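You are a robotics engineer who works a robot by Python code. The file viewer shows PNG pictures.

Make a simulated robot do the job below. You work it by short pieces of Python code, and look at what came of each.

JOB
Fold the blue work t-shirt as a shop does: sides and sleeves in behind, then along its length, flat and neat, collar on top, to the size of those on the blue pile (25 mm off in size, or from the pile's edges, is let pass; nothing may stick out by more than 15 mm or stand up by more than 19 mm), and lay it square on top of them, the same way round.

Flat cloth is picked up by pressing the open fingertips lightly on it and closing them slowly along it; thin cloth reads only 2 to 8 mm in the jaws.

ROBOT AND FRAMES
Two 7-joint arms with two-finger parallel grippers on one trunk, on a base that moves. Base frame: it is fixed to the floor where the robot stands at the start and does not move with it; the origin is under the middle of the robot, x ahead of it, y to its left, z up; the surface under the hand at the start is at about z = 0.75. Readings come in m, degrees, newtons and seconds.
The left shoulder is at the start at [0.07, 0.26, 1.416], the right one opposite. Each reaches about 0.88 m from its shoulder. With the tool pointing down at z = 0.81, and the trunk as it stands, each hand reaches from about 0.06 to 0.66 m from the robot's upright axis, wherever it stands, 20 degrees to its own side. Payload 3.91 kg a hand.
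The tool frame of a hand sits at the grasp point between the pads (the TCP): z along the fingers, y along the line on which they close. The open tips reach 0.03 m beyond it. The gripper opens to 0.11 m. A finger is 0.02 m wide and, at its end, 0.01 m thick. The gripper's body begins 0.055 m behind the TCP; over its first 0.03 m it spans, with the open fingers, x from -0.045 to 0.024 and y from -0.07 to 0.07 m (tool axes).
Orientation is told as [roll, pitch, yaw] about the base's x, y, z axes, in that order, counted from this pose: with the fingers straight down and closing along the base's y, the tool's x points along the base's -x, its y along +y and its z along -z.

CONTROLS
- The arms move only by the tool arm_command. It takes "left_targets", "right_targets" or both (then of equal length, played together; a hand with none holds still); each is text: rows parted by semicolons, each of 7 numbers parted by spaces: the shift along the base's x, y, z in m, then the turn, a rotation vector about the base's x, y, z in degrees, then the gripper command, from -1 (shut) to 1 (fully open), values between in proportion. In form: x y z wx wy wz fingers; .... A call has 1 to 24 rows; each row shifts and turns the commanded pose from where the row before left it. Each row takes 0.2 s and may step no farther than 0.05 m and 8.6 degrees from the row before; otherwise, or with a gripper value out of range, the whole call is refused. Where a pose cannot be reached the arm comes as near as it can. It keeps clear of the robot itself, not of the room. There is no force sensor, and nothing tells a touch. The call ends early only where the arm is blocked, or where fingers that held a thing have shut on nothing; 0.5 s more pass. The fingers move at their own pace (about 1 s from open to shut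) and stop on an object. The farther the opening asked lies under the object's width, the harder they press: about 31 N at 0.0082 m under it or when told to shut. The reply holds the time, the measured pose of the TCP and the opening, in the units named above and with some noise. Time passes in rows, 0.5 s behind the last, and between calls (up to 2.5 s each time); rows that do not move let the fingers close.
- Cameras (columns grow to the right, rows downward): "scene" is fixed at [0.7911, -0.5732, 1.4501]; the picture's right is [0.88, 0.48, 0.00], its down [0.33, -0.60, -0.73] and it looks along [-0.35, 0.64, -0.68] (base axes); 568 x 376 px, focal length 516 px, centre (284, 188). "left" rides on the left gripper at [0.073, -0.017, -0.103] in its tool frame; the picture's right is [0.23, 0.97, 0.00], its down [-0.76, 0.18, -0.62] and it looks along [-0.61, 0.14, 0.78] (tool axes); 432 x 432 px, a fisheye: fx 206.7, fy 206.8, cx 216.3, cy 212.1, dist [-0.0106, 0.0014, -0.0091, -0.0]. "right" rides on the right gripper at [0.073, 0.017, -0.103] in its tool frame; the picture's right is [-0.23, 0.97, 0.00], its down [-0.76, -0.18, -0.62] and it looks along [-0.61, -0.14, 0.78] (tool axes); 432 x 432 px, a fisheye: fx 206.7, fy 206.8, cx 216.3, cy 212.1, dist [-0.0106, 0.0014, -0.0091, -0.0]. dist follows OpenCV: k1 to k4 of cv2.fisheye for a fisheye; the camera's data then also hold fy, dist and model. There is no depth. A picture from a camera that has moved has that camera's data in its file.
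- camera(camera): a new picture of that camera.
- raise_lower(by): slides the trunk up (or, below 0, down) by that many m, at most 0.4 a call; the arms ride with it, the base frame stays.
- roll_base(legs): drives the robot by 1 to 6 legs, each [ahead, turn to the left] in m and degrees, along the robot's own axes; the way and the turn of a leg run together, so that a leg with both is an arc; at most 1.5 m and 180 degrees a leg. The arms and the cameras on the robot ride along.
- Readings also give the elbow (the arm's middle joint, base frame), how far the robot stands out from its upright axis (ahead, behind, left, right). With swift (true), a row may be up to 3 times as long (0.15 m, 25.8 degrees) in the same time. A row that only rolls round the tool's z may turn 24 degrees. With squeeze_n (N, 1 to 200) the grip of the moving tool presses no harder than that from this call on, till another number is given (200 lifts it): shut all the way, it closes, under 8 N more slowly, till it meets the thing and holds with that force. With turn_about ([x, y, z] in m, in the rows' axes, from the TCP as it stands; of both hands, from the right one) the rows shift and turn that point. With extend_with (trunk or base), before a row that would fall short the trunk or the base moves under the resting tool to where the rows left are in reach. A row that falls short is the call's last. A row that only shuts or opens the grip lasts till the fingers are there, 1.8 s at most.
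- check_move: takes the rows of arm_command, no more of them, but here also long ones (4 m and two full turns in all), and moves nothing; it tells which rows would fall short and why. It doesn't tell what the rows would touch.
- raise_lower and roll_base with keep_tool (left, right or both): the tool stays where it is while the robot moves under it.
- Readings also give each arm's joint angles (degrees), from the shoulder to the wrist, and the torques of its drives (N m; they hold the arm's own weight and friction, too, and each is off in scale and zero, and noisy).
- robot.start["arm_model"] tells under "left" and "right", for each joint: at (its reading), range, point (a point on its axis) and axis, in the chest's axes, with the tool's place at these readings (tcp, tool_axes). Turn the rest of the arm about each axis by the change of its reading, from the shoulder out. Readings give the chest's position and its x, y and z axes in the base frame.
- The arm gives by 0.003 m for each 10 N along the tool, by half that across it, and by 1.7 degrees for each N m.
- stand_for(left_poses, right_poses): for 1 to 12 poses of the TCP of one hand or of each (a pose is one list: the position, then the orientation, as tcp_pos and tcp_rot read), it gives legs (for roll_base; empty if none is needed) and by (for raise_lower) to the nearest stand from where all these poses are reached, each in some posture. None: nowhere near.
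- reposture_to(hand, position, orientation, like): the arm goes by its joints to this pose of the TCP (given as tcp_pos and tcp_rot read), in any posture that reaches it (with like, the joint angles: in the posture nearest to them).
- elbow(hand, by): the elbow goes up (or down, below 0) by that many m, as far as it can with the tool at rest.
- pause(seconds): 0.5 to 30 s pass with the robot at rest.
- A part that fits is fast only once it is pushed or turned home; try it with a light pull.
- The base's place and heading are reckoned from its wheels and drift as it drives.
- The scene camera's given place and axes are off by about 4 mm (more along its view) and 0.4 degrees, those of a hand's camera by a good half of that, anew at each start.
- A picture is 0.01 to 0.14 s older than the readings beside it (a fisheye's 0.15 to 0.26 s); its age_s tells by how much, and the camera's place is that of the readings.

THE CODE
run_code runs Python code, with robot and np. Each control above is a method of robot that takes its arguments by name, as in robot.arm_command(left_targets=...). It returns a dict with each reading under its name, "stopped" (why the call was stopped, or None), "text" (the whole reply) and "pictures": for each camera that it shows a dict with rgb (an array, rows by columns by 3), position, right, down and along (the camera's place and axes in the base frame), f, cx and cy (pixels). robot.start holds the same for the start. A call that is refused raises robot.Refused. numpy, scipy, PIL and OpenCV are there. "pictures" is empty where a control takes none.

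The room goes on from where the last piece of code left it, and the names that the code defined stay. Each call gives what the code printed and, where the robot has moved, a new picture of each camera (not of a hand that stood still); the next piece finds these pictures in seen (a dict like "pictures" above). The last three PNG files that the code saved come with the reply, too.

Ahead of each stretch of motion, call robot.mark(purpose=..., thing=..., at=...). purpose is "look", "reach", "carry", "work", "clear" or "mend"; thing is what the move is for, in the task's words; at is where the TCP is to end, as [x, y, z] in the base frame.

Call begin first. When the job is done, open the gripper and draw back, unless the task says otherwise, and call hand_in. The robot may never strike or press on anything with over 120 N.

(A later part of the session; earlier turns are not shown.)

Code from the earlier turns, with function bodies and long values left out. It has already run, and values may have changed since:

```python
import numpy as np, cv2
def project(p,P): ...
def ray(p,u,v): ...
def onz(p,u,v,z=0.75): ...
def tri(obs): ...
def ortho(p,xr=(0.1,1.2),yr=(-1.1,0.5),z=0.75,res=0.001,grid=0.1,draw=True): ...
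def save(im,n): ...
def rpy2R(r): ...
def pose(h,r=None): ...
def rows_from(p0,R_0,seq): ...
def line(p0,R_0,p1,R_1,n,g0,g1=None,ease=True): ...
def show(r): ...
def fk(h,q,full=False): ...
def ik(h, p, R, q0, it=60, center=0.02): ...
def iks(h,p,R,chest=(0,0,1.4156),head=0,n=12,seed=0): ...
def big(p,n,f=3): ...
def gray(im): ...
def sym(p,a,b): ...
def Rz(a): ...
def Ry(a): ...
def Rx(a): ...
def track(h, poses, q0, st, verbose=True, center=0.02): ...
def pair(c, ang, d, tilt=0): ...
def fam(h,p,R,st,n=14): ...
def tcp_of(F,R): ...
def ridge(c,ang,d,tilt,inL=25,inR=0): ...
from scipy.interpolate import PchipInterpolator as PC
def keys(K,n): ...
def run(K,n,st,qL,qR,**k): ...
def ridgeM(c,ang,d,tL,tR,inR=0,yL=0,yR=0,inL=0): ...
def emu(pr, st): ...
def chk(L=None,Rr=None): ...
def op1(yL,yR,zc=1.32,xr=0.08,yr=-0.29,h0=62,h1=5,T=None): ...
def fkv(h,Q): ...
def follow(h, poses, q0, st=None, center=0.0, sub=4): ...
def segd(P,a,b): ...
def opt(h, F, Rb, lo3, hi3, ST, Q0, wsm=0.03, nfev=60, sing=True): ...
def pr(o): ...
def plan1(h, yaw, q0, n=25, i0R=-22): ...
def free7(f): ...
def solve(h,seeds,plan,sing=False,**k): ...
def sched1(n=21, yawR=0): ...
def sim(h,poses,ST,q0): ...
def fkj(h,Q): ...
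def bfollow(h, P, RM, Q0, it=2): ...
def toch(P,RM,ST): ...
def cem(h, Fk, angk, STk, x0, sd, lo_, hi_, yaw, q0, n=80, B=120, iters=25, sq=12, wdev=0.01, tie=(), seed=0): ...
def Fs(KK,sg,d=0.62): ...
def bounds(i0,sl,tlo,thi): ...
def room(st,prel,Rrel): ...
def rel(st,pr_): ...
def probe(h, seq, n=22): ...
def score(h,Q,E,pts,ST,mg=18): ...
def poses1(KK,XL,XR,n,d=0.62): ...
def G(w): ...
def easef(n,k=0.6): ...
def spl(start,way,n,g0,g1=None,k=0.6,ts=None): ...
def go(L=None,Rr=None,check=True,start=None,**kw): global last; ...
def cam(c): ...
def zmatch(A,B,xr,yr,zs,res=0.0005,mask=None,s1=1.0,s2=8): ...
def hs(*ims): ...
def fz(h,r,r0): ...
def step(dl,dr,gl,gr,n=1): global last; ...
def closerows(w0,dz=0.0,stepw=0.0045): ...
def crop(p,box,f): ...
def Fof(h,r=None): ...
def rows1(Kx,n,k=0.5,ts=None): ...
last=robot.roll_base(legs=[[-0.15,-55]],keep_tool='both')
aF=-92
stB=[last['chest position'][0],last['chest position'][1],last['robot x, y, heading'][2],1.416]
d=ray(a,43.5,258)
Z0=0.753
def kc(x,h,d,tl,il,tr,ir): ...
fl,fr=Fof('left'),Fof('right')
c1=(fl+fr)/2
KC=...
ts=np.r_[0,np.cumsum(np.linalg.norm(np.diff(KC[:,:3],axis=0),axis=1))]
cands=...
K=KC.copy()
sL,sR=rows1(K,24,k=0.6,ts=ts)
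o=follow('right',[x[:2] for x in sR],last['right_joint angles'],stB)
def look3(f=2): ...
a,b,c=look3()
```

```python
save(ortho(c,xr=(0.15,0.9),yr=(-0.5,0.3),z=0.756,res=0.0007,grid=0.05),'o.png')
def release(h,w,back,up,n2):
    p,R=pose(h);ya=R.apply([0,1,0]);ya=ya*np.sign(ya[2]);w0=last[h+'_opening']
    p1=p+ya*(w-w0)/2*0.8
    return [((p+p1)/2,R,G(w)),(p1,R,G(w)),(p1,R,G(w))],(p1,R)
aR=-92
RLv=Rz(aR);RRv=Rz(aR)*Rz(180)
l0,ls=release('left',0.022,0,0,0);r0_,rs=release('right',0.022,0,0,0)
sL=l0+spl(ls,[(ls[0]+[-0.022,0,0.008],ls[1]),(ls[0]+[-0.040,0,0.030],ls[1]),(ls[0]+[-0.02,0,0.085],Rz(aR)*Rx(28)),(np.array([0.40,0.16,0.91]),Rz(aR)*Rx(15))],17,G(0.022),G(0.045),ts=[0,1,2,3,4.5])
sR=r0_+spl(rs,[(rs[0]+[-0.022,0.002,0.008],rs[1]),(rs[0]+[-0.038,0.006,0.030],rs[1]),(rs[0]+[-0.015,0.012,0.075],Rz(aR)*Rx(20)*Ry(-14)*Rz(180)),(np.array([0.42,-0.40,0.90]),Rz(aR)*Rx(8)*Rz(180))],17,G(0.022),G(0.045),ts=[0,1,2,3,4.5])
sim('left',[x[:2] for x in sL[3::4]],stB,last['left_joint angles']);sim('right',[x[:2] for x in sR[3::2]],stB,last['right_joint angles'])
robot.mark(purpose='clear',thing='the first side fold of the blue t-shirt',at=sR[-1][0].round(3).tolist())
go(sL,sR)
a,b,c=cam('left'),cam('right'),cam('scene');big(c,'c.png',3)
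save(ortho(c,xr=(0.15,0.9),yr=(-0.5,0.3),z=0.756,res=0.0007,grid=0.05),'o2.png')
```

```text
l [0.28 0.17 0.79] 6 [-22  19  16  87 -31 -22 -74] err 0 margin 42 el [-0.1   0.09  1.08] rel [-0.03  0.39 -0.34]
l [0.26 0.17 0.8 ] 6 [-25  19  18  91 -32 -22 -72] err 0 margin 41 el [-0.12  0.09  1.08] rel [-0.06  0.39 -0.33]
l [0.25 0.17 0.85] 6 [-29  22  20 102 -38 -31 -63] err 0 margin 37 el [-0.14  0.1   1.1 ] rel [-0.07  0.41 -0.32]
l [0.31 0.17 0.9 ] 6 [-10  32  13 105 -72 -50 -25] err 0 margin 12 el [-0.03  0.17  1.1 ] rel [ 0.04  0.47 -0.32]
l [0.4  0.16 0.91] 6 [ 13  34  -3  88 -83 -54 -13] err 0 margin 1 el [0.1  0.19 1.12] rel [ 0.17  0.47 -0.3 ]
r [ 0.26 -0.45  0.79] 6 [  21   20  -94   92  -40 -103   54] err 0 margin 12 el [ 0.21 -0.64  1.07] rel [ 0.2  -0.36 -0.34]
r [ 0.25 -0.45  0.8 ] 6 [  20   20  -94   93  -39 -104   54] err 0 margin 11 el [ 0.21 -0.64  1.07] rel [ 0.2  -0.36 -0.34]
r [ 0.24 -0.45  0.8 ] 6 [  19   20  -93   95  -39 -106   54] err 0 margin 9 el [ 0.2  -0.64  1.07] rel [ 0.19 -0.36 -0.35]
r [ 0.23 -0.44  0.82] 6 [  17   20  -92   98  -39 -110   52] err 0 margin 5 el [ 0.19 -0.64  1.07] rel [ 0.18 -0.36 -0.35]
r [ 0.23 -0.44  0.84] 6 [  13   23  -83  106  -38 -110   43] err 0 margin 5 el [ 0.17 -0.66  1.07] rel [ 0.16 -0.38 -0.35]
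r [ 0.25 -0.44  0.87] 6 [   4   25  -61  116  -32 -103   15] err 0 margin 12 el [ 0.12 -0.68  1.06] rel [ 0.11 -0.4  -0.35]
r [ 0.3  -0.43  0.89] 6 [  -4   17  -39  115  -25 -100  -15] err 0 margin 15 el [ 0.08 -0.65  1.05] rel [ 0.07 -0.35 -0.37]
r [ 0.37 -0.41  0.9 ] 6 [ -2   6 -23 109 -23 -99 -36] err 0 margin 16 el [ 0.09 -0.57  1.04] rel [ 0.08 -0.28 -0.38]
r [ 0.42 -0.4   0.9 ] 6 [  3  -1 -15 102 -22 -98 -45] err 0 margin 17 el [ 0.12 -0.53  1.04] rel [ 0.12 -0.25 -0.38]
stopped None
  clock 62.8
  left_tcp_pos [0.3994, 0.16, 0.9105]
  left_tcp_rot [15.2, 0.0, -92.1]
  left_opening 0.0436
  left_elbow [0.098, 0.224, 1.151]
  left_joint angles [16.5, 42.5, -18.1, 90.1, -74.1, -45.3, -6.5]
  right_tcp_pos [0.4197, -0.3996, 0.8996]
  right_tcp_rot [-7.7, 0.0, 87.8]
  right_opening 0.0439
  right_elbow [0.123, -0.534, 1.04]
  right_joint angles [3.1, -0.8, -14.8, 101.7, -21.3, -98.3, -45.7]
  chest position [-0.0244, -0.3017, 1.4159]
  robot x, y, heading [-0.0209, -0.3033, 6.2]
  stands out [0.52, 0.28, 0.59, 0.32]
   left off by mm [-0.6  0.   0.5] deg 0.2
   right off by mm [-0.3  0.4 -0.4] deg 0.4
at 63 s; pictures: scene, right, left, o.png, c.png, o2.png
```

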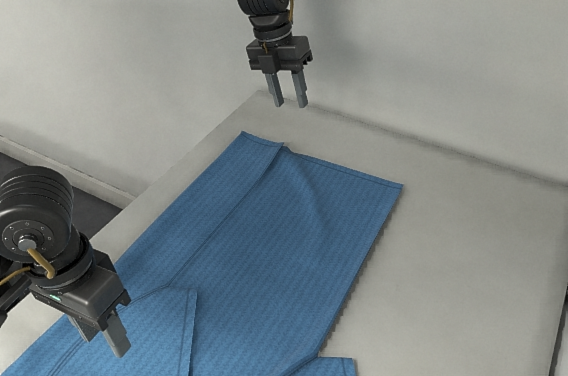

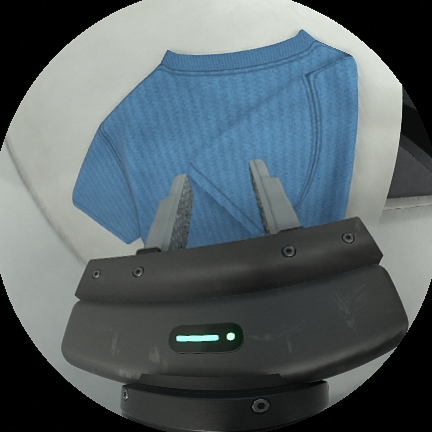

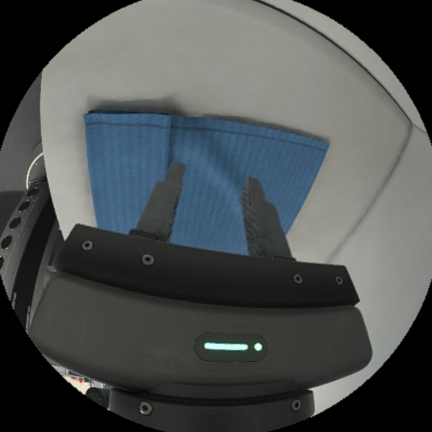

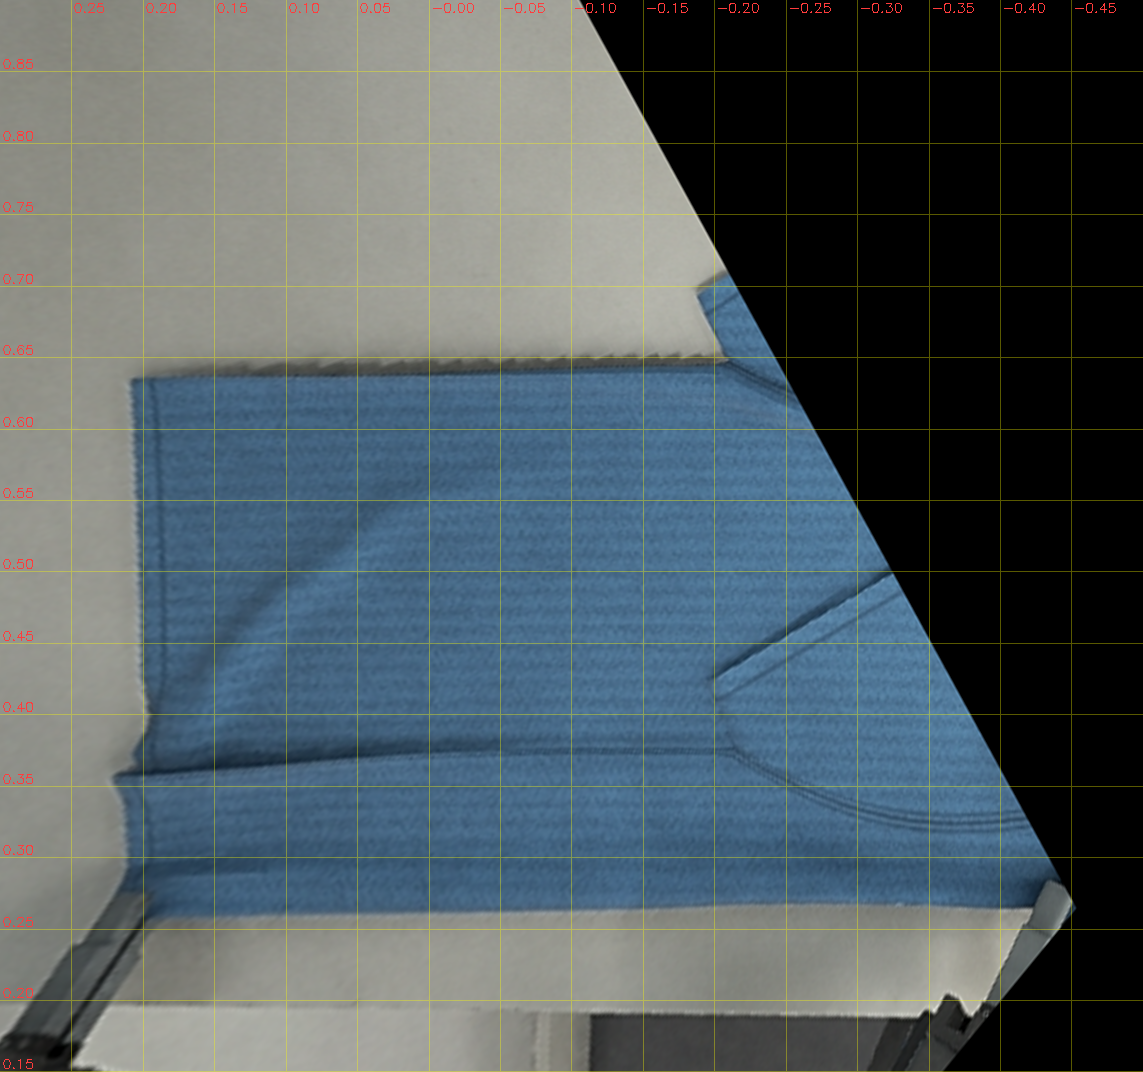

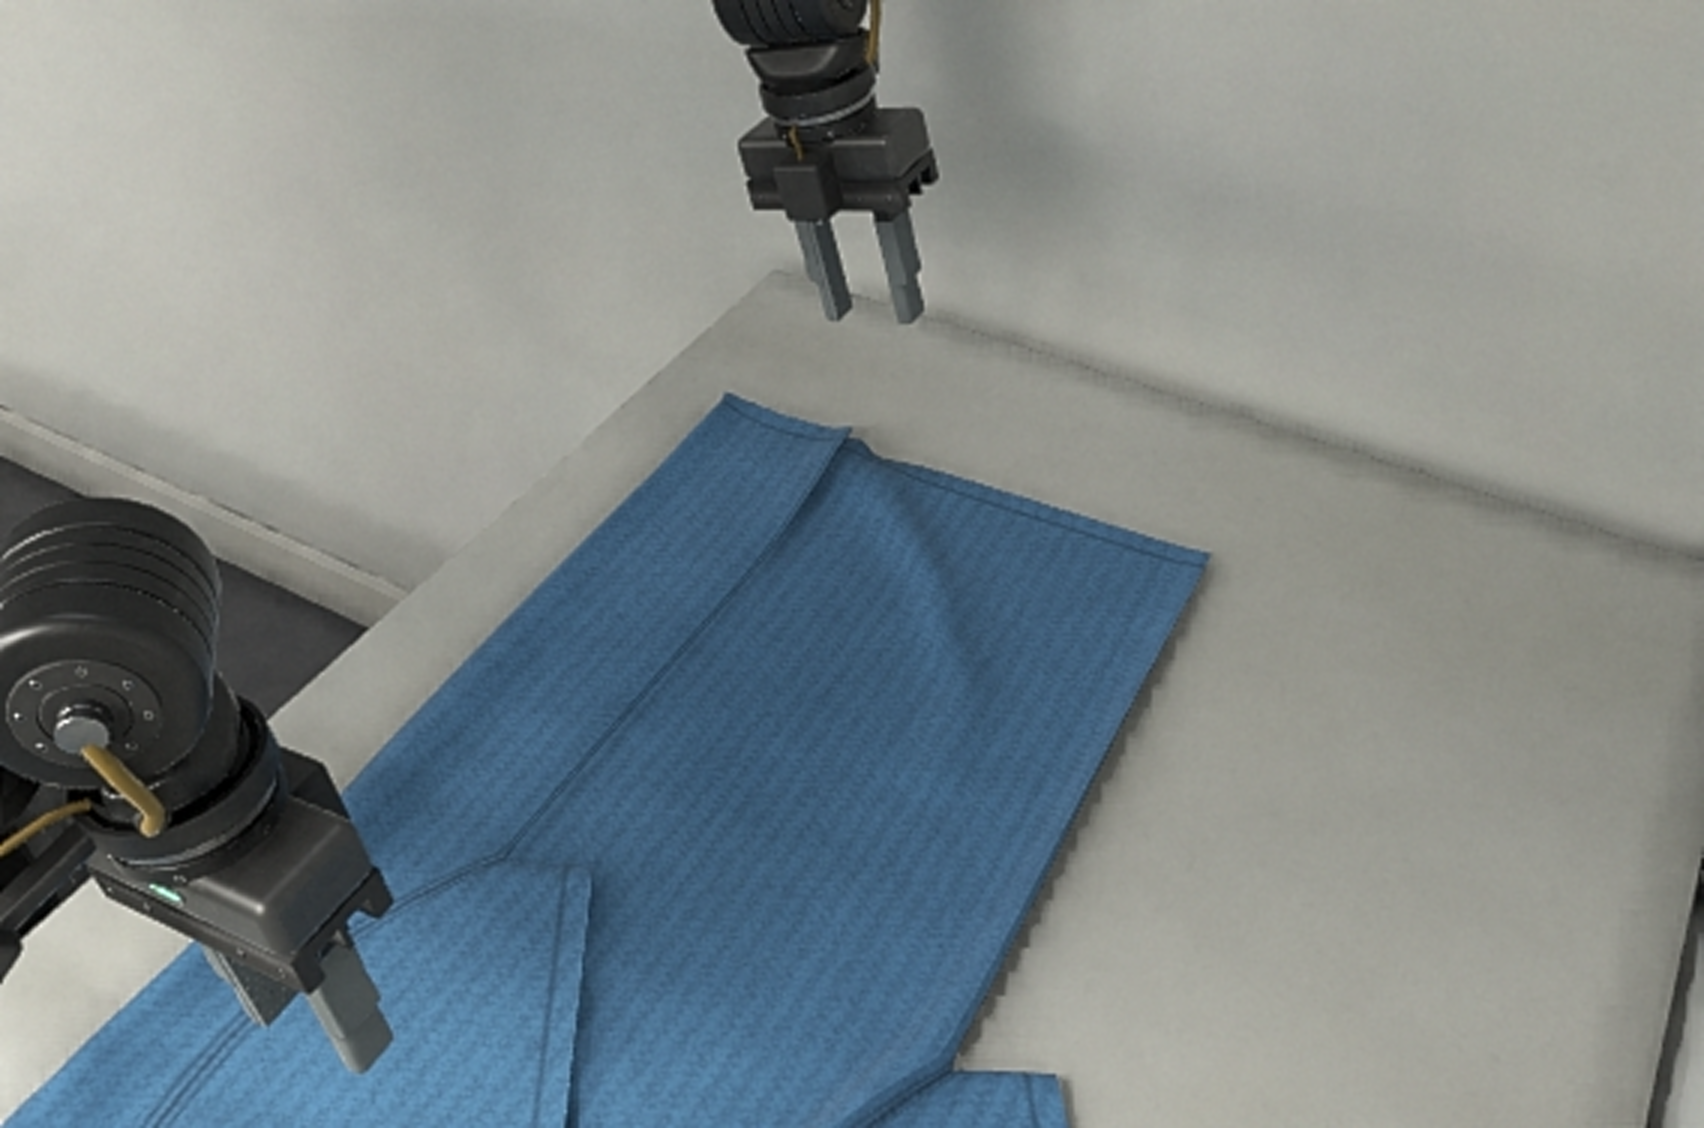

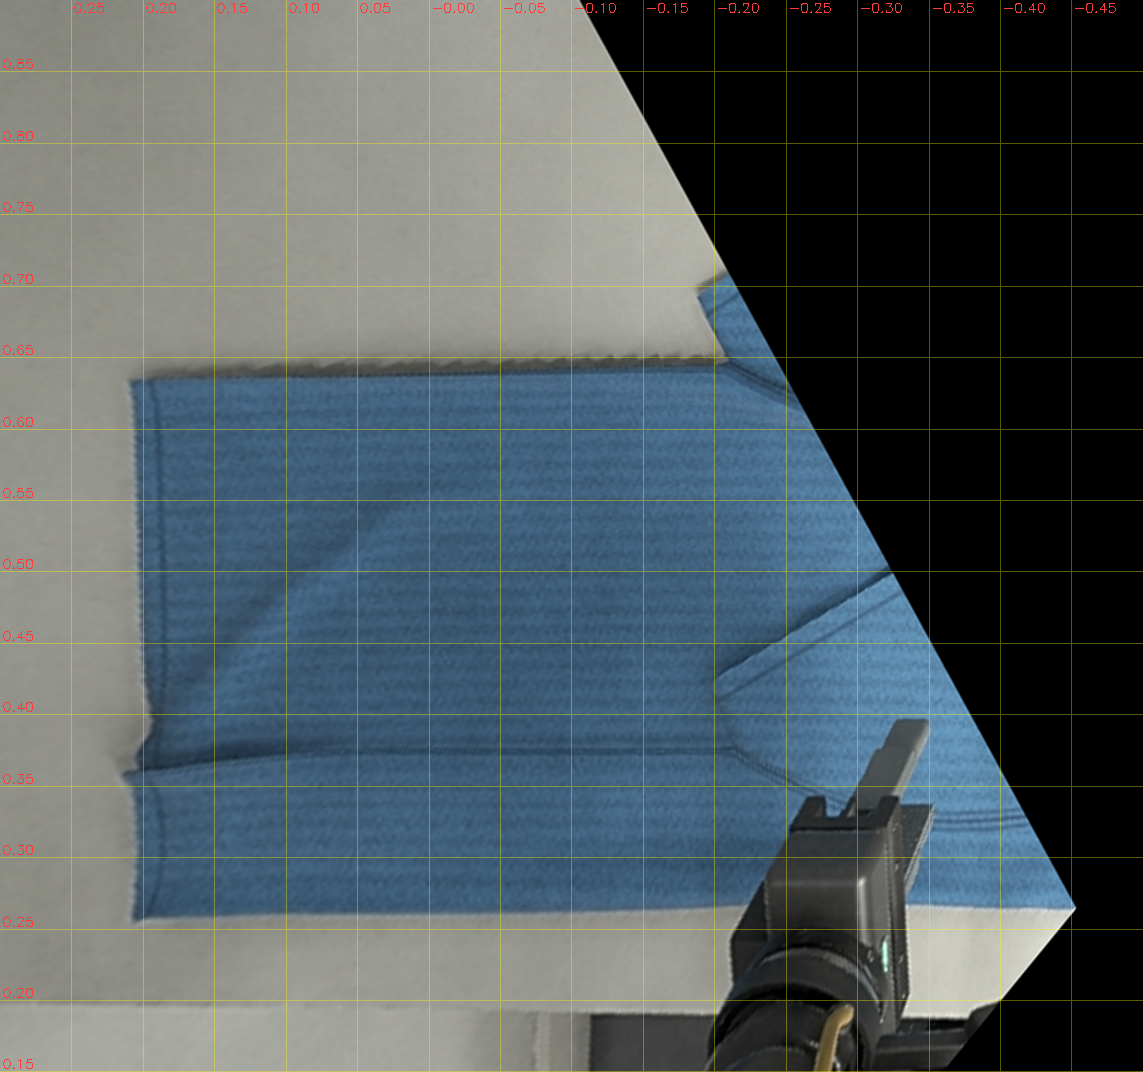

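```python
PL5,PR5,S5=a,b,c
save(ortho(PL5,xr=(0.15,0.85),yr=(-0.2,0.35),z=0.755,res=0.0006,grid=0.05),'a.png')
save(ortho(PR5,xr=(0.15,0.85),yr=(-0.6,-0.1),z=0.755,res=0.0006,grid=0.05),'b.png')
save(hs(crop(a,(60,80,360,260),3),crop(b,(60,10,380,260),3)),'c.png')
```

```text
at 63 s; pictures: a.png, b.png, c.png
```

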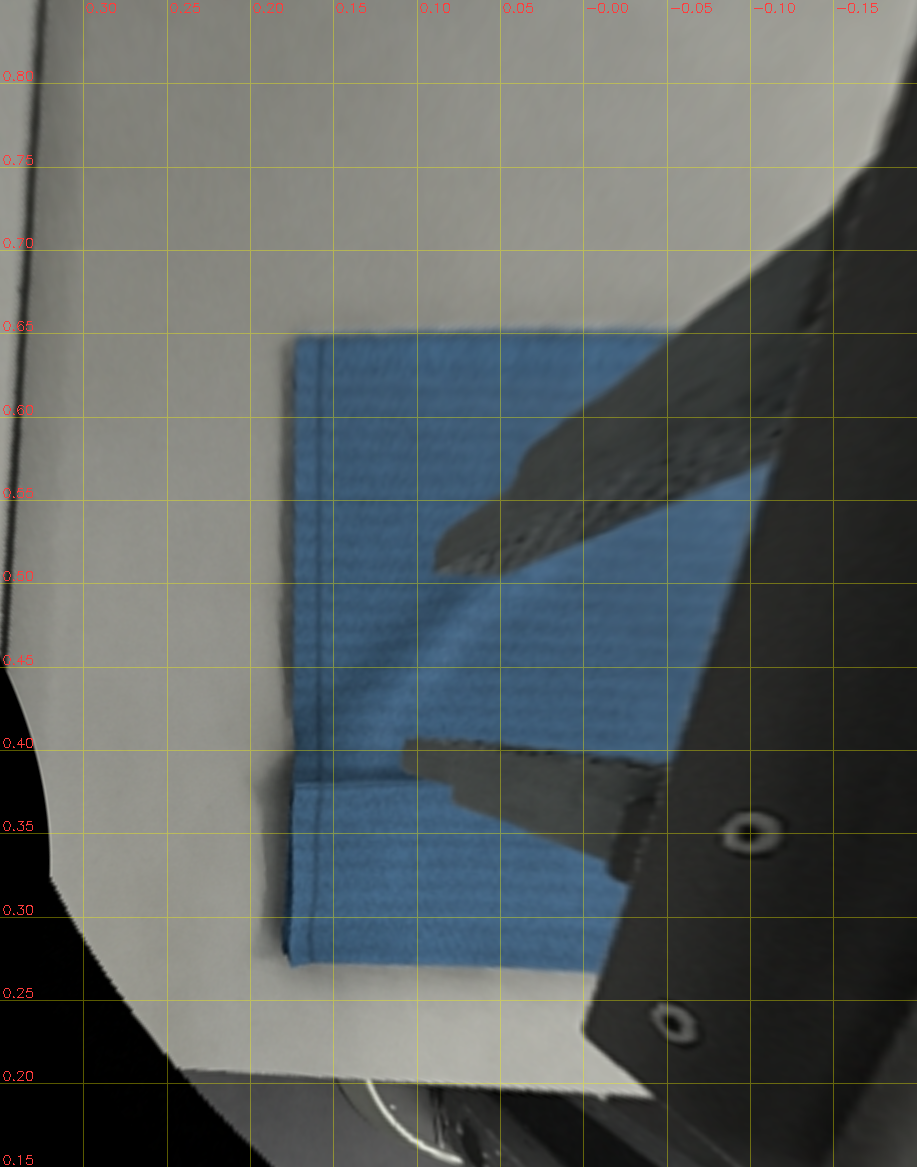

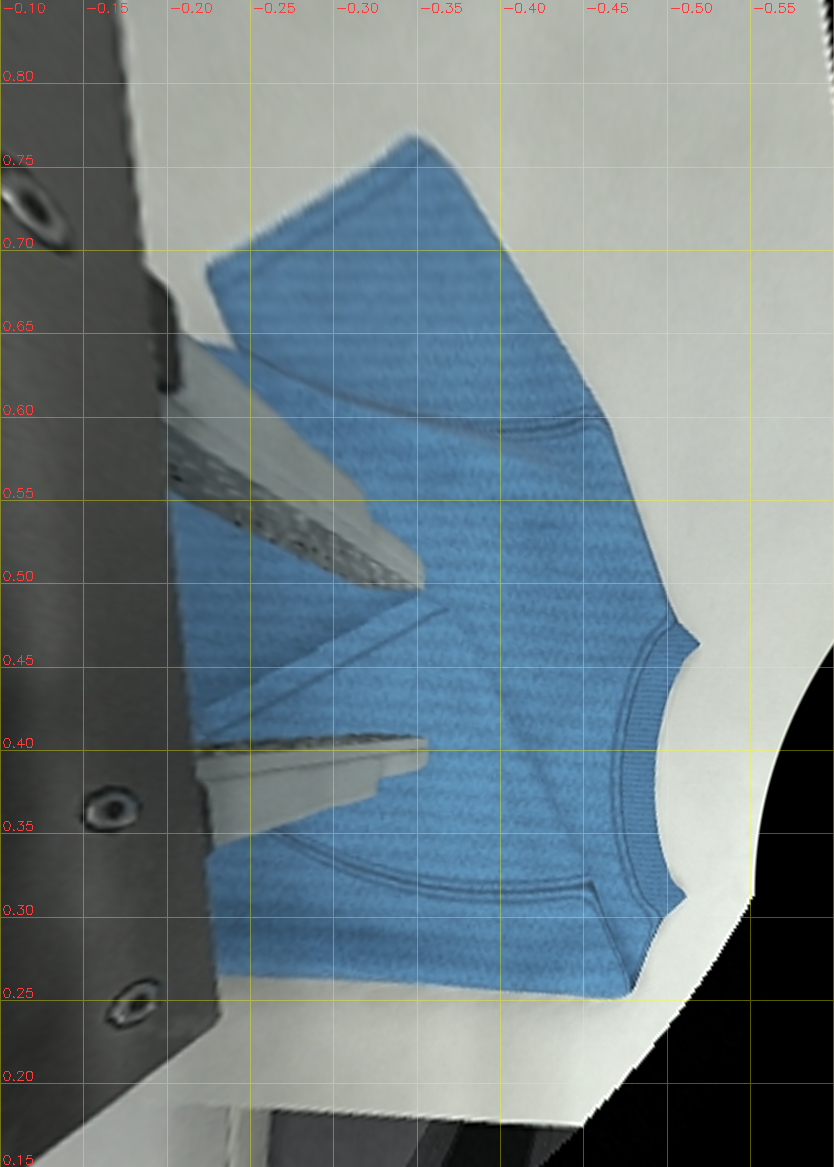

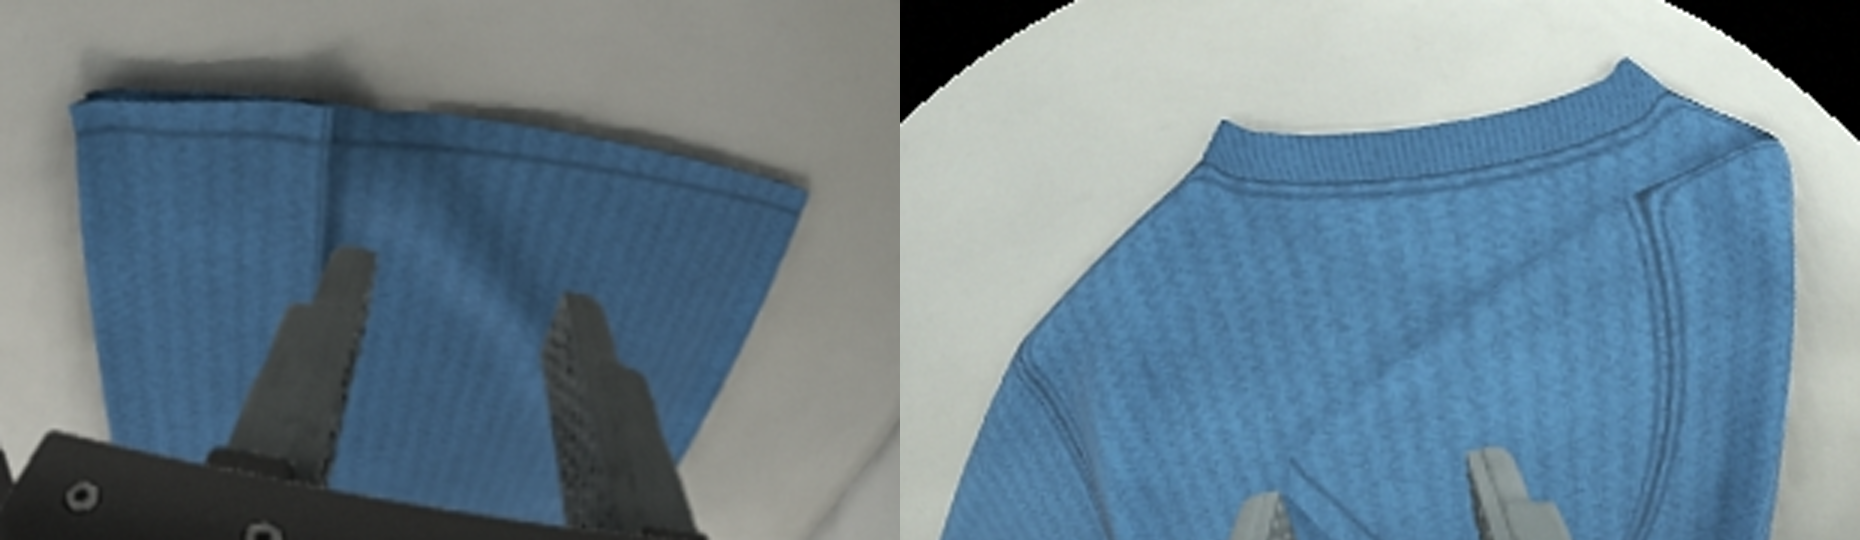

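```python
def fold2(FL0,FL1,FR0,FR1,cL,cR,n,tL=32,tR=26,inR=0,aR=-91.6,ex=1.5,apex=0.93):
    L=[];Rr=[]
    for t in easef(n,0.5):
        th=np.pi*t;c,s_=np.cos(th),np.sin(th);rho=(abs(c)**ex+abs(s_/apex)**ex)**(-1/ex)
        k=np.clip((t-0.15)/0.8,0,1);k=k*k*(3-2*k)
        for F0,F1,C,tt,yaw,inn,out in ((FL0,FL1,cL,tL,0,0,L),(FR0,FR1,cR,tR,180,inR,Rr)):
            r0,r1=F0[0]-C,C-F1[0];r=r0+(r1-r0)*t
            F=np.array([C+r*rho*c,F0[1]+(F1[1]-F0[1])*(1-c)/2,F0[2]+(F1[2]-F0[2])*t+r*rho*s_])
            R=Rz(aR)*Rx(tt*k)*Ry(-inn)*Rz(yaw);out.append((tcp_of(F,R),R,-1))
    return L,Rr
FL0=np.array([0.603,0.15,0.753]);FR0=np.array([0.716,-0.345,0.753]);FL1=np.array([0.494,0.153,0.767]);FR1=np.array([0.352,-0.335,0.770])
for adv,hd,zc,inR in ((0.11,6,1.32,0),(0.11,12,1.33,0),(0.10,15,1.33,0),(0.12,15,1.36,-10)):
    st2=[-0.024+adv,-0.302+adv*np.sin(np.radians((hd+6)/2)),hd,zc]
    L,Rr=fold2(FL0,FL1,FR0,FR1,0.5425,0.528,12,inR=inR)
    RLv=Rz(-91.6);RRv=Rz(-91.6)*Ry(-inR)*Rz(180)
    pl=[(tcp_of(FL0+[0.014,0,0.03],RLv),RLv),(tcp_of(FL0+[0.014,0,0],RLv),RLv)]+[x[:2] for x in L]
    pr_=[(tcp_of(FR0+[0.014,0,0.03],RRv),RRv),(tcp_of(FR0+[0.014,0,0],RRv),RRv)]+[x[:2] for x in Rr]
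    print(st2,chk([emu(x,st2) for x in pl],[emu(x,st2) for x in pr_])['text'][:200])
    for h,P in (('left',pl),('right',pr_)):
        o=follow(h,P,last[h+'_joint angles'],st2);print('   ',h,[o[i][0].round().astype(int).tolist() for i in (1,7,13)],'el',[(Rz(hd).apply(o[i][3][3])+[st2[0],st2[1],zc]).round(2).tolist() for i in (1,13)])
```

```text
[0.086, np.float64(-0.2905018690405581), 6, 1.32] right hand would fall short: row 7, 8, 9, 10, 11, 12, 13, 14 (row 7: joint 6 at its end (1 is at the shoulder); short by 0.053 m and 4.0 degrees; another posture of the arm reaches the last pose; with
    left [[46, 26, -35, 39, -72, -46, -22], [31, 47, -39, 91, -75, -39, 9], [3, 55, -36, 103, -24, -38, -19]] el [[0.38, 0.15, 1.1], [0.13, 0.28, 1.09]]
    right [[45, -8, -12, 31, -14, -76, -55], [9, -3, -25, 117, -9, -114, -49], [20, 20, -89, 117, -29, -101, 35]] el [[0.46, -0.46, 1.08], [0.32, -0.63, 0.98]]
[0.086, np.float64(-0.2847922088455746), 12, 1.33] right hand would fall short: row 6, 7, 8, 9, 10, 11, 12, 13, 14 (row 6: joint 6 at its end (1 is at the shoulder); short by 0.009 m and 0.0 degrees; another posture of the arm reaches the last pose; w
    left [[52, 16, -37, 24, -62, -46, -35], [35, 37, -37, 83, -77, -44, 2], [9, 46, -35, 98, -30, -40, -26]] el [[0.38, 0.13, 1.12], [0.11, 0.25, 1.06]]
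    right [[37, -2, -6, 45, -16, -82, -54], [7, 8, -31, 123, 8, -114, -53], [15, 23, -82, 117, -42, -102, 47]] el [[0.45, -0.46, 1.05], [0.33, -0.62, 0.98]]
[0.07600000000000001, np.float64(-0.28377644745078523), 15, 1.33] right hand would fall short: row 6, 7, 8, 9, 10, 11, 12, 13, 14 (row 6: joint 6 at its end (1 is at the shoulder); short by 0.01 m and 0.0 degrees; another posture of the arm reaches the last pose; wi
    left [[58, 7, -30, 6, -46, -49, -57], [43, 35, -50, 78, -72, -39, 2], [20, 46, -50, 94, -28, -38, -21]] el [[0.39, 0.1, 1.15], [0.12, 0.26, 1.08]]
    right [[36, 0, -3, 47, -16, -83, -55], [6, 9, -27, 124, 9, -114, -53], [11, 24, -76, 117, -48, -102, 50]] el [[0.45, -0.45, 1.04], [0.32, -0.62, 0.98]]
[0.096, np.float64(-0.2801317369409423), 15, 1.36] every row is in reach
    left [[54, 8, -34, 8, -47, -45, -54], [35, 34, -43, 78, -70, -44, -5], [13, 44, -45, 92, -24, -37, -29]] el [[0.4, 0.11, 1.16], [0.12, 0.25, 1.08]]
    right [[30, -1, 10, 51, -18, -78, -63], [-2, -19, 7, 128, -25, -113, -63], [26, 19, -99, 112, -83, -95, 106]] el [[0.44, -0.45, 1.05], [0.41, -0.57, 1.03]]
at 63 s; pictures: scene
```

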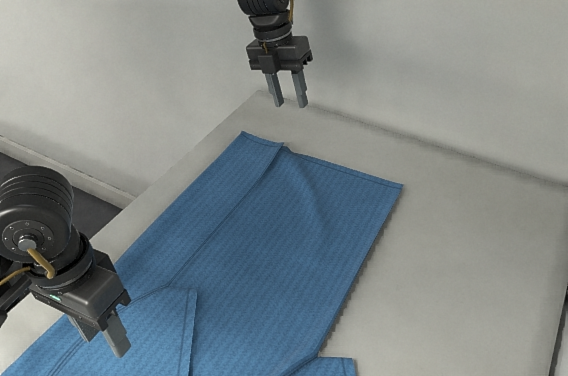

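```python
def arc(F0,F1,C,ts_,ex=1.5,apex=0.93):
    out=[]
    for t in ts_:
        th=np.pi*t;c,s_=np.cos(th),np.sin(th);rho=(abs(c)**ex+abs(s_/apex)**ex)**(-1/ex)
        r0,r1=F0[0]-C,C-F1[0];r=r0+(r1-r0)*t
        out.append(np.array([C+r*rho*c,F0[1]+(F1[1]-F0[1])*(1-c)/2,F0[2]+(F1[2]-F0[2])*t+r*rho*s_]))
    return out
tk=np.linspace(0,1,6)
for adv,hd,zc in ((0.11,6,1.335),(0.135,8,1.375)):
    st2=[-0.024+adv,-0.302+adv*np.sin(np.radians((hd+6)/2)),hd,zc];print(st2)
    for h,F0,F1,C,yaw in (('left',FL0,FL1,0.5425,0),('right',FR0,FR1,0.528,180)):
        Rv=Rz(-91.6)*Rz(yaw);q0=follow(h,[(tcp_of(F0+[0.014,0,0.03],Rv),Rv),(tcp_of(F0+[0.014,0,0],Rv),Rv)],last[h+'_joint angles'],st2)[-1][0]
        bb=cem(h,arc(F0,F1,C,tk),[-91.6]*6,[st2]*6,np.c_[[0,10,25,35,32,30],np.zeros(6)],np.ones((6,2))*10,*bounds(0,[0,8,15,15,12,8],[0,0,0,0,10,22],[0,35,60,60,50,40]),yaw,q0,n=40,iters=25,sq=0.01)
```

```text
[0.086, np.float64(-0.2905018690405581), 6, 1.335]
left cost 6.3
[0.6  0.15 0.75] 6 [0 0] [ 43  27 -32  42 -71 -47 -23] m 13 e 0 el [0.37 0.16 1.1 ]
[0.58 0.15 0.79] 6 [19  0] [ 23  39 -25  81 -61 -44 -15] m 22 e 0 el [0.25 0.22 1.07]
[0.56 0.15 0.81] 6 [22  1] [ 17  43 -22  91 -61 -44 -11] m 22 e 0 el [0.21 0.23 1.07]
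[0.53 0.15 0.81] 6 [25  1] [  9  46 -20  98 -55 -43 -12] m 28 e 0 el [0.17 0.25 1.07]
[0.51 0.15 0.79] 6 [26  1] [  4  47 -20  99 -49 -42 -16] m 34 e 0 el [0.15 0.25 1.07]
[0.49 0.15 0.77] 6 [24  1] [  2  46 -21  97 -45 -41 -19] m 38 e 0 el [0.14 0.24 1.07]
right cost 21.8
[ 0.72 -0.34  0.75] 6 [0 0] [ 42  -7 -13  34 -16 -76 -53] m 15 e 0 el [ 0.45 -0.46  1.08]
[ 0.66 -0.34  0.85] 6 [15  2] [ 22  -1 -23  88 -19 -97 -41] m 17 e 0 el [ 0.35 -0.5   1.  ]
[ 0.58 -0.34  0.91] 6 [32 -5] [ 13  11 -37 119 -20 -96 -26] m 18 e 0 el [ 0.29 -0.59  0.97]
[ 0.48 -0.34  0.91] 6 [ 33 -11] [  8  20 -47 132 -26 -96  -9] m 12 e 0 el [ 0.26 -0.64  0.98]
[ 0.4  -0.34  0.86] 6 [27 -9] [  7  22 -59 130 -37 -97  15] m 14 e 0 el [ 0.25 -0.65  0.98]
[ 0.35 -0.34  0.77] 6 [22  0] [ 12  19 -74 114 -45 -97  37] m 17 e 0 el [ 0.28 -0.63  0.98]
[0.11100000000000002, np.float64(-0.2855476386403051), 8, 1.375]
left cost 3.1
[0.6  0.15 0.75] 8 [0 0] [ 40  24 -34  40 -63 -46 -29] m 20 e 0 el [0.37 0.15 1.12]
[0.58 0.15 0.79] 8 [11  2] [ 27  33 -28  69 -66 -45 -18] m 18 e 0 el [0.29 0.2  1.1 ]
[0.56 0.15 0.81] 8 [19  2] [ 16  39 -24  86 -59 -43 -17] m 25 e 0 el [0.22 0.23 1.09]
[0.53 0.15 0.81] 8 [23  2] [  8  43 -23  93 -51 -42 -19] m 33 e 0 el [0.18 0.24 1.1 ]
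[0.51 0.15 0.79] 8 [24  2] [  3  44 -23  95 -44 -40 -24] m 40 e 0 el [0.15 0.24 1.1 ]
[0.49 0.15 0.77] 8 [24  2] [  1  43 -24  92 -39 -39 -27] m 44 e 0 el [0.14 0.23 1.09]
right cost 13.2
[ 0.72 -0.34  0.75] 8 [0 0] [ 36  -5 -14  38 -15 -74 -52] m 18 e 0 el [ 0.45 -0.46  1.09]
[ 0.66 -0.34  0.85] 8 [14  3] [ 18   2 -25  89 -16 -95 -41] m 20 e 0 el [ 0.36 -0.51  1.02]
[ 0.58 -0.34  0.91] 8 [28 -2] [ 11  16 -43 117 -15 -97 -22] m 17 e 0 el [ 0.32 -0.6   1.02]
[ 0.48 -0.34  0.91] 8 [29 -8] [ 11  25 -57 129 -22 -96   1] m 14 e 0 el [ 0.31 -0.66  1.03]
[ 0.4  -0.34  0.86] 8 [24 -6] [ 12  25 -72 125 -33 -97  25] m 18 e 0 el [ 0.32 -0.66  1.03]
[ 0.35 -0.34  0.77] 8 [22  4] [ 16  18 -88 107 -38 -97  45] m 18 e 0 el [ 0.33 -0.61  1.02]
at 63 s; pictures: none, as the robot has not moved
```

```python
robot.mark(purpose='reach',thing='the far hem corner and sleeve of the blue t-shirt',at=[0.73,-0.345,0.783])
last=robot.roll_base(legs=[[0.125,0]]);last=robot.raise_lower(by=-0.058);show(last)
RLv=Rz(-91.6);RRv=Rz(-91.6)*Rz(180)
g=G(0.036)
sL=spl(pose('left'),[(np.array([0.617,0.15,0.815]),RLv)],9,G(0.044),g)
sR=spl(pose('right'),[(np.array([0.68,-0.36,0.835]),RRv),(np.array([0.73,-0.345,0.815]),RRv)],9,G(0.044),g)
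go(sL,sR)
a,b,c=cam('left'),cam('right'),cam('scene');PL6,PR6=a,b
save(hs(ortho(a,(0.22,0.72),(0.0,0.25),0.754,0.0005,0.02),ortho(b,(0.35,0.85),(-0.55,-0.2),0.754,0.0005,0.02)),'a.png')
```

```text
stopped None
  clock 66.0
  left_tcp_pos [0.5225, 0.1765, 0.8524]
  left_tcp_rot [15.3, 0.0, -91.9]
  left_opening 0.0436
  left_elbow [0.22, 0.238, 1.093]
  left_joint angles [16.4, 42.5, -17.9, 90.1, -74.0, -45.2, -6.7]
  right_tcp_pos [0.5446, -0.3834, 0.8427]
  right_tcp_rot [-7.8, 0.0, 88.0]
  right_opening 0.0439
  right_elbow [0.248, -0.52, 0.982]
  right_joint angles [3.1, -0.7, -15.0, 101.9, -20.9, -98.5, -45.9]
  chest position [0.1002, -0.2875, 1.3578]
  robot x, y, heading [0.0987, -0.2883, 6.7]
  stands out [0.52, 0.28, 0.59, 0.32]
stopped None
  clock 68.3
  left_tcp_pos [0.6164, 0.1502, 0.815]
  left_tcp_rot [-0.1, 0.0, -91.7]
  left_opening 0.0376
  left_elbow [0.382, 0.164, 1.132]
  left_joint angles [45.2, 27.3, -38.5, 43.4, -73.1, -43.5, -17.4]
  right_tcp_pos [0.7293, -0.3452, 0.8145]
  right_tcp_rot [0.1, 0.1, 88.3]
  right_opening 0.038
  right_elbow [0.455, -0.46, 1.089]
  right_joint angles [39.7, -6.3, -11.8, 40.1, -15.1, -79.9, -53.7]
  chest position [0.1002, -0.2875, 1.358]
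  robot x, y, heading [0.0987, -0.2883, 6.7]
  stands out [0.68, 0.28, 0.5, 0.32]
   left off by mm [-0.6  0.2  0. ] deg 0.1
   right off by mm [-0.7 -0.2 -0.5] deg 0.2
at 68 s; pictures: scene, right, left, a.png
```

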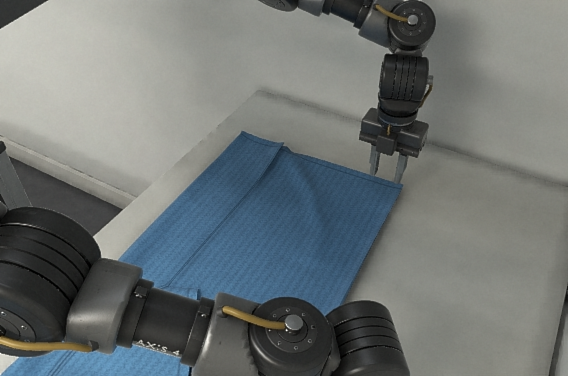

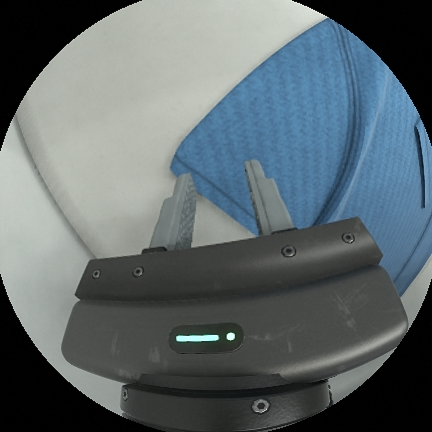

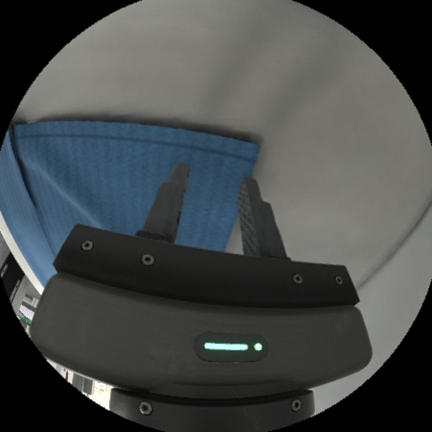

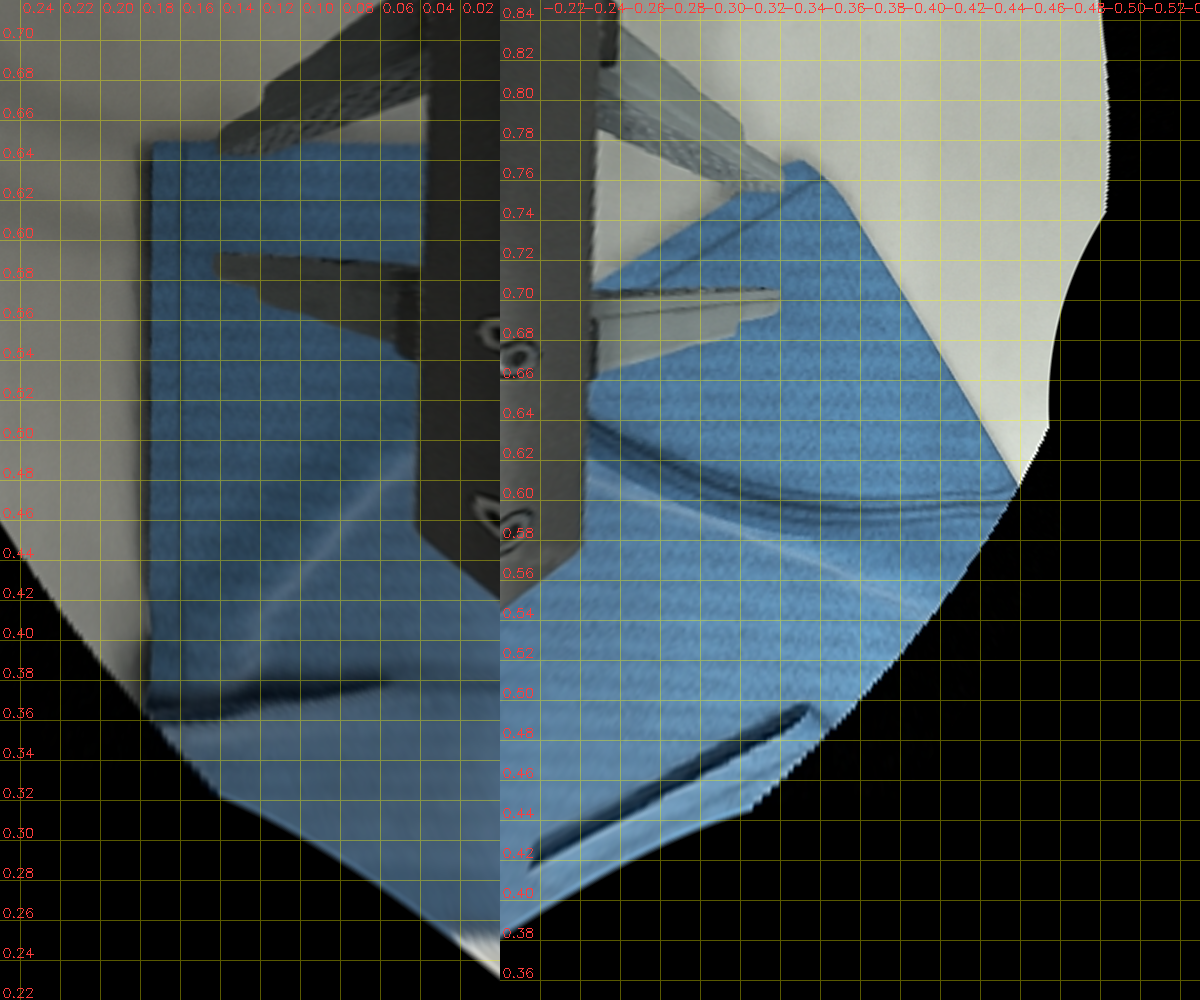

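```python
r_h=last
sL=spl(pose('left'),[(np.array([0.617,0.151,0.7805]),RLv)],5,g,k=0.9)
sR=spl(pose('right'),[(np.array([0.730,-0.346,0.7805]),RRv)],5,g,k=0.9)
go(sL,sR);print(fz('left',last,r_h),fz('right',last,r_h))
def closeshift(w0,dirv,frac=0.5,stepw=0.004,wend=0.006):
    ws=list(np.arange(w0-stepw,0.0125,-stepw))+[None,None];rows=[];wp=w0
    for w in ws:
        wn=wend if w is None else w;d=np.array(dirv)*frac*(wp-wn);wp=wn
        rows.append(f'{d[0]:.5f} {d[1]:.5f} {d[2]:.5f} 0 0 0 {-1 if w is None else G(w):.3f}')
    return '; '.join(rows)
ok=all(0.7815<last[h+'_tcp_pos'][2]<0.786 for h in ('left','right'));print(ok)
if ok:
    robot.mark(purpose='work',thing='pinch the far hem corner and sleeve of the blue t-shirt',at=[0.715,-0.346,0.783])
    last=robot.arm_command(left_targets=closeshift(0.036,[-1,0.028,0]),right_targets=closeshift(0.036,[-1,0.028,0]));show(last)
a,b,c=cam('left'),cam('right'),cam('scene')
save(hs(crop(a,(110,100,350,280),3),crop(b,(100,80,340,260),3)),'a.png')
```

```text
stopped None
  clock 70.0
  left_tcp_pos [0.6174, 0.1505, 0.7824]
  left_tcp_rot [0.1, 0.0, -91.6]
  left_opening 0.0356
  left_elbow [0.39, 0.148, 1.128]
  left_joint angles [45.5, 24.7, -41.0, 34.4, -64.4, -40.2, -25.8]
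  right_tcp_pos [0.7309, -0.3462, 0.7821]
  right_tcp_rot [-0.1, 0.1, 88.3]
  right_opening 0.035
  right_elbow [0.476, -0.45, 1.114]
  right_joint angles [44.9, -7.4, -13.4, 23.3, -11.3, -68.1, -56.5]
  chest position [0.099, -0.2879, 1.3581]
  robot x, y, heading [0.0987, -0.2883, 6.7]
  stands out [0.68, 0.28, 0.49, 0.32]
   left off by mm [ 0.4 -0.5  1.9] deg 0.1
   right off by mm [ 0.9 -0.2  1.6] deg 0.2
(3.876079248779321, array([-1.6, -1.3, -0.8, -0.9,  0. ,  0.2, -0.1])) (4.809901211723381, array([-2.6, -0.4, -0.2, -1.8, -0. ,  0.1,  0. ]))
True
stopped None
  clock 71.7
  left_tcp_pos [0.603, 0.1508, 0.7825]
  left_tcp_rot [0.2, 0.3, -91.2]
  left_opening 0.0023
  left_elbow [0.371, 0.161, 1.119]
  left_joint angles [42.4, 27.1, -40.1, 41.7, -66.8, -41.5, -21.0]
  right_tcp_pos [0.7157, -0.3451, 0.7821]
  right_tcp_rot [-0.5, 0.0, 88.4]
  right_opening 0.002
  right_elbow [0.45, -0.46, 1.084]
  right_joint angles [38.6, -6.2, -14.2, 35.9, -13.8, -73.9, -53.6]
  chest position [0.0995, -0.2882, 1.3581]
  robot x, y, heading [0.0988, -0.2883, 6.7]
  stands out [0.66, 0.28, 0.49, 0.32]
at 72 s; pictures: scene, right, left, a.png
```

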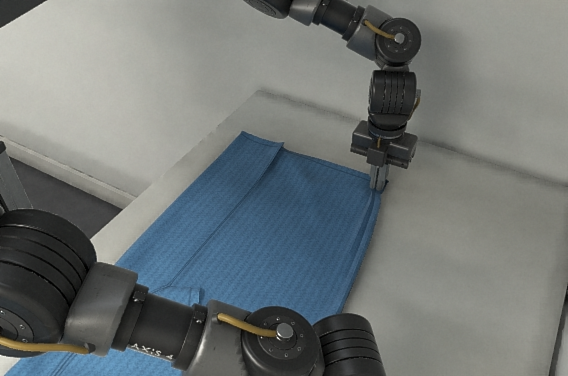

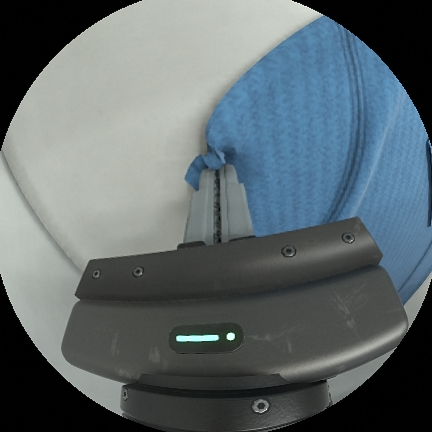

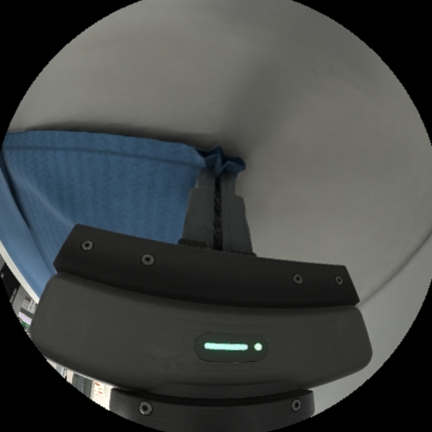

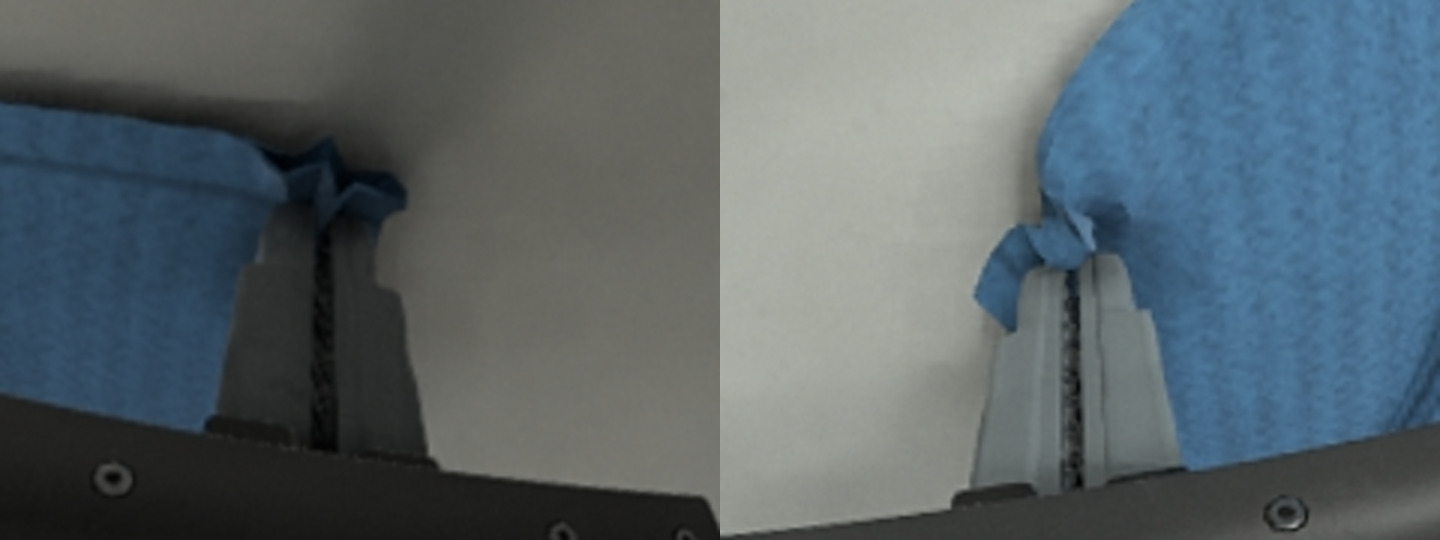

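```python
F0L=Fof('left');F0R=Fof('right');F0L[2]-=0.0015;F0R[2]-=0.0015
F1L=np.array([0.494,0.154,0.767]);F1R=np.array([0.351,-0.335,0.770])
tl_=PC(tk,[0,12,20,25,28,28]);tr_=PC(tk,[0,14,29,31,27,25]);ir_=PC(tk,[0,2,-2,-7,-5,2])
def foldrows(ts_):
    L=[];Rr=[]
    for t,fl,fr in zip(ts_,arc(F0L,F1L,0.5425,ts_),arc(F0R,F1R,0.528,ts_)):
        RL=Rz(-91.6)*Rx(float(tl_(t)));RR=Rz(-91.6)*Rx(float(tr_(t)))*Ry(-float(ir_(t)))*Rz(180)
        L.append((tcp_of(fl,RL),RL,-1));Rr.append((tcp_of(fr,RR),RR,-1))
    return L,Rr
L,Rr=foldrows(np.linspace(0,1,21)[1:]);print(chk([x[:2] for x in L],[x[:2] for x in Rr])['text'])
sL,sR=foldrows(0.33*easef(9,0.6))
robot.mark(purpose='work',thing='fold the second side and sleeve of the blue t-shirt in',at=Rr[-1][0].round(3).tolist())
stt={h:(pose(h)[0]-[0,0,0.0017],pose(h)[1]) for h in ('left','right')}
go(sL,sR,start=stt)
a,b,c=cam('left'),cam('right'),cam('scene')
save(hs(crop(a,(60,80,340,280),3),crop(b,(100,60,380,260),3)),'a.png');big(c,'c.png',3)
```

```text
every row is in reach
stopped None
  clock 74.1
  left_tcp_pos [0.5572, 0.1523, 0.8264]
  left_tcp_rot [17.3, -0.4, -91.9]
  left_opening 0.0023
  left_elbow [0.248, 0.235, 1.1]
  left_joint angles [22.7, 42.3, -32.6, 84.0, -60.3, -41.8, -9.4]
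  right_tcp_pos [0.5955, -0.3423, 0.9211]
  right_tcp_rot [-25.0, -0.2, 88.7]
  right_opening 0.002
  right_elbow [0.321, -0.562, 0.999]
  right_joint angles [14.3, 8.4, -35.0, 108.1, -15.5, -96.7, -31.5]
  chest position [0.1002, -0.2876, 1.3581]
  robot x, y, heading [0.0987, -0.2883, 6.7]
  stands out [0.54, 0.28, 0.58, 0.37]
   left off by mm [-1.   0.3 -0.4] deg 0.6
   right off by mm [-0.3  0.1  0.5] deg 0.5
at 74 s; pictures: scene, right, left, a.png, c.png
```

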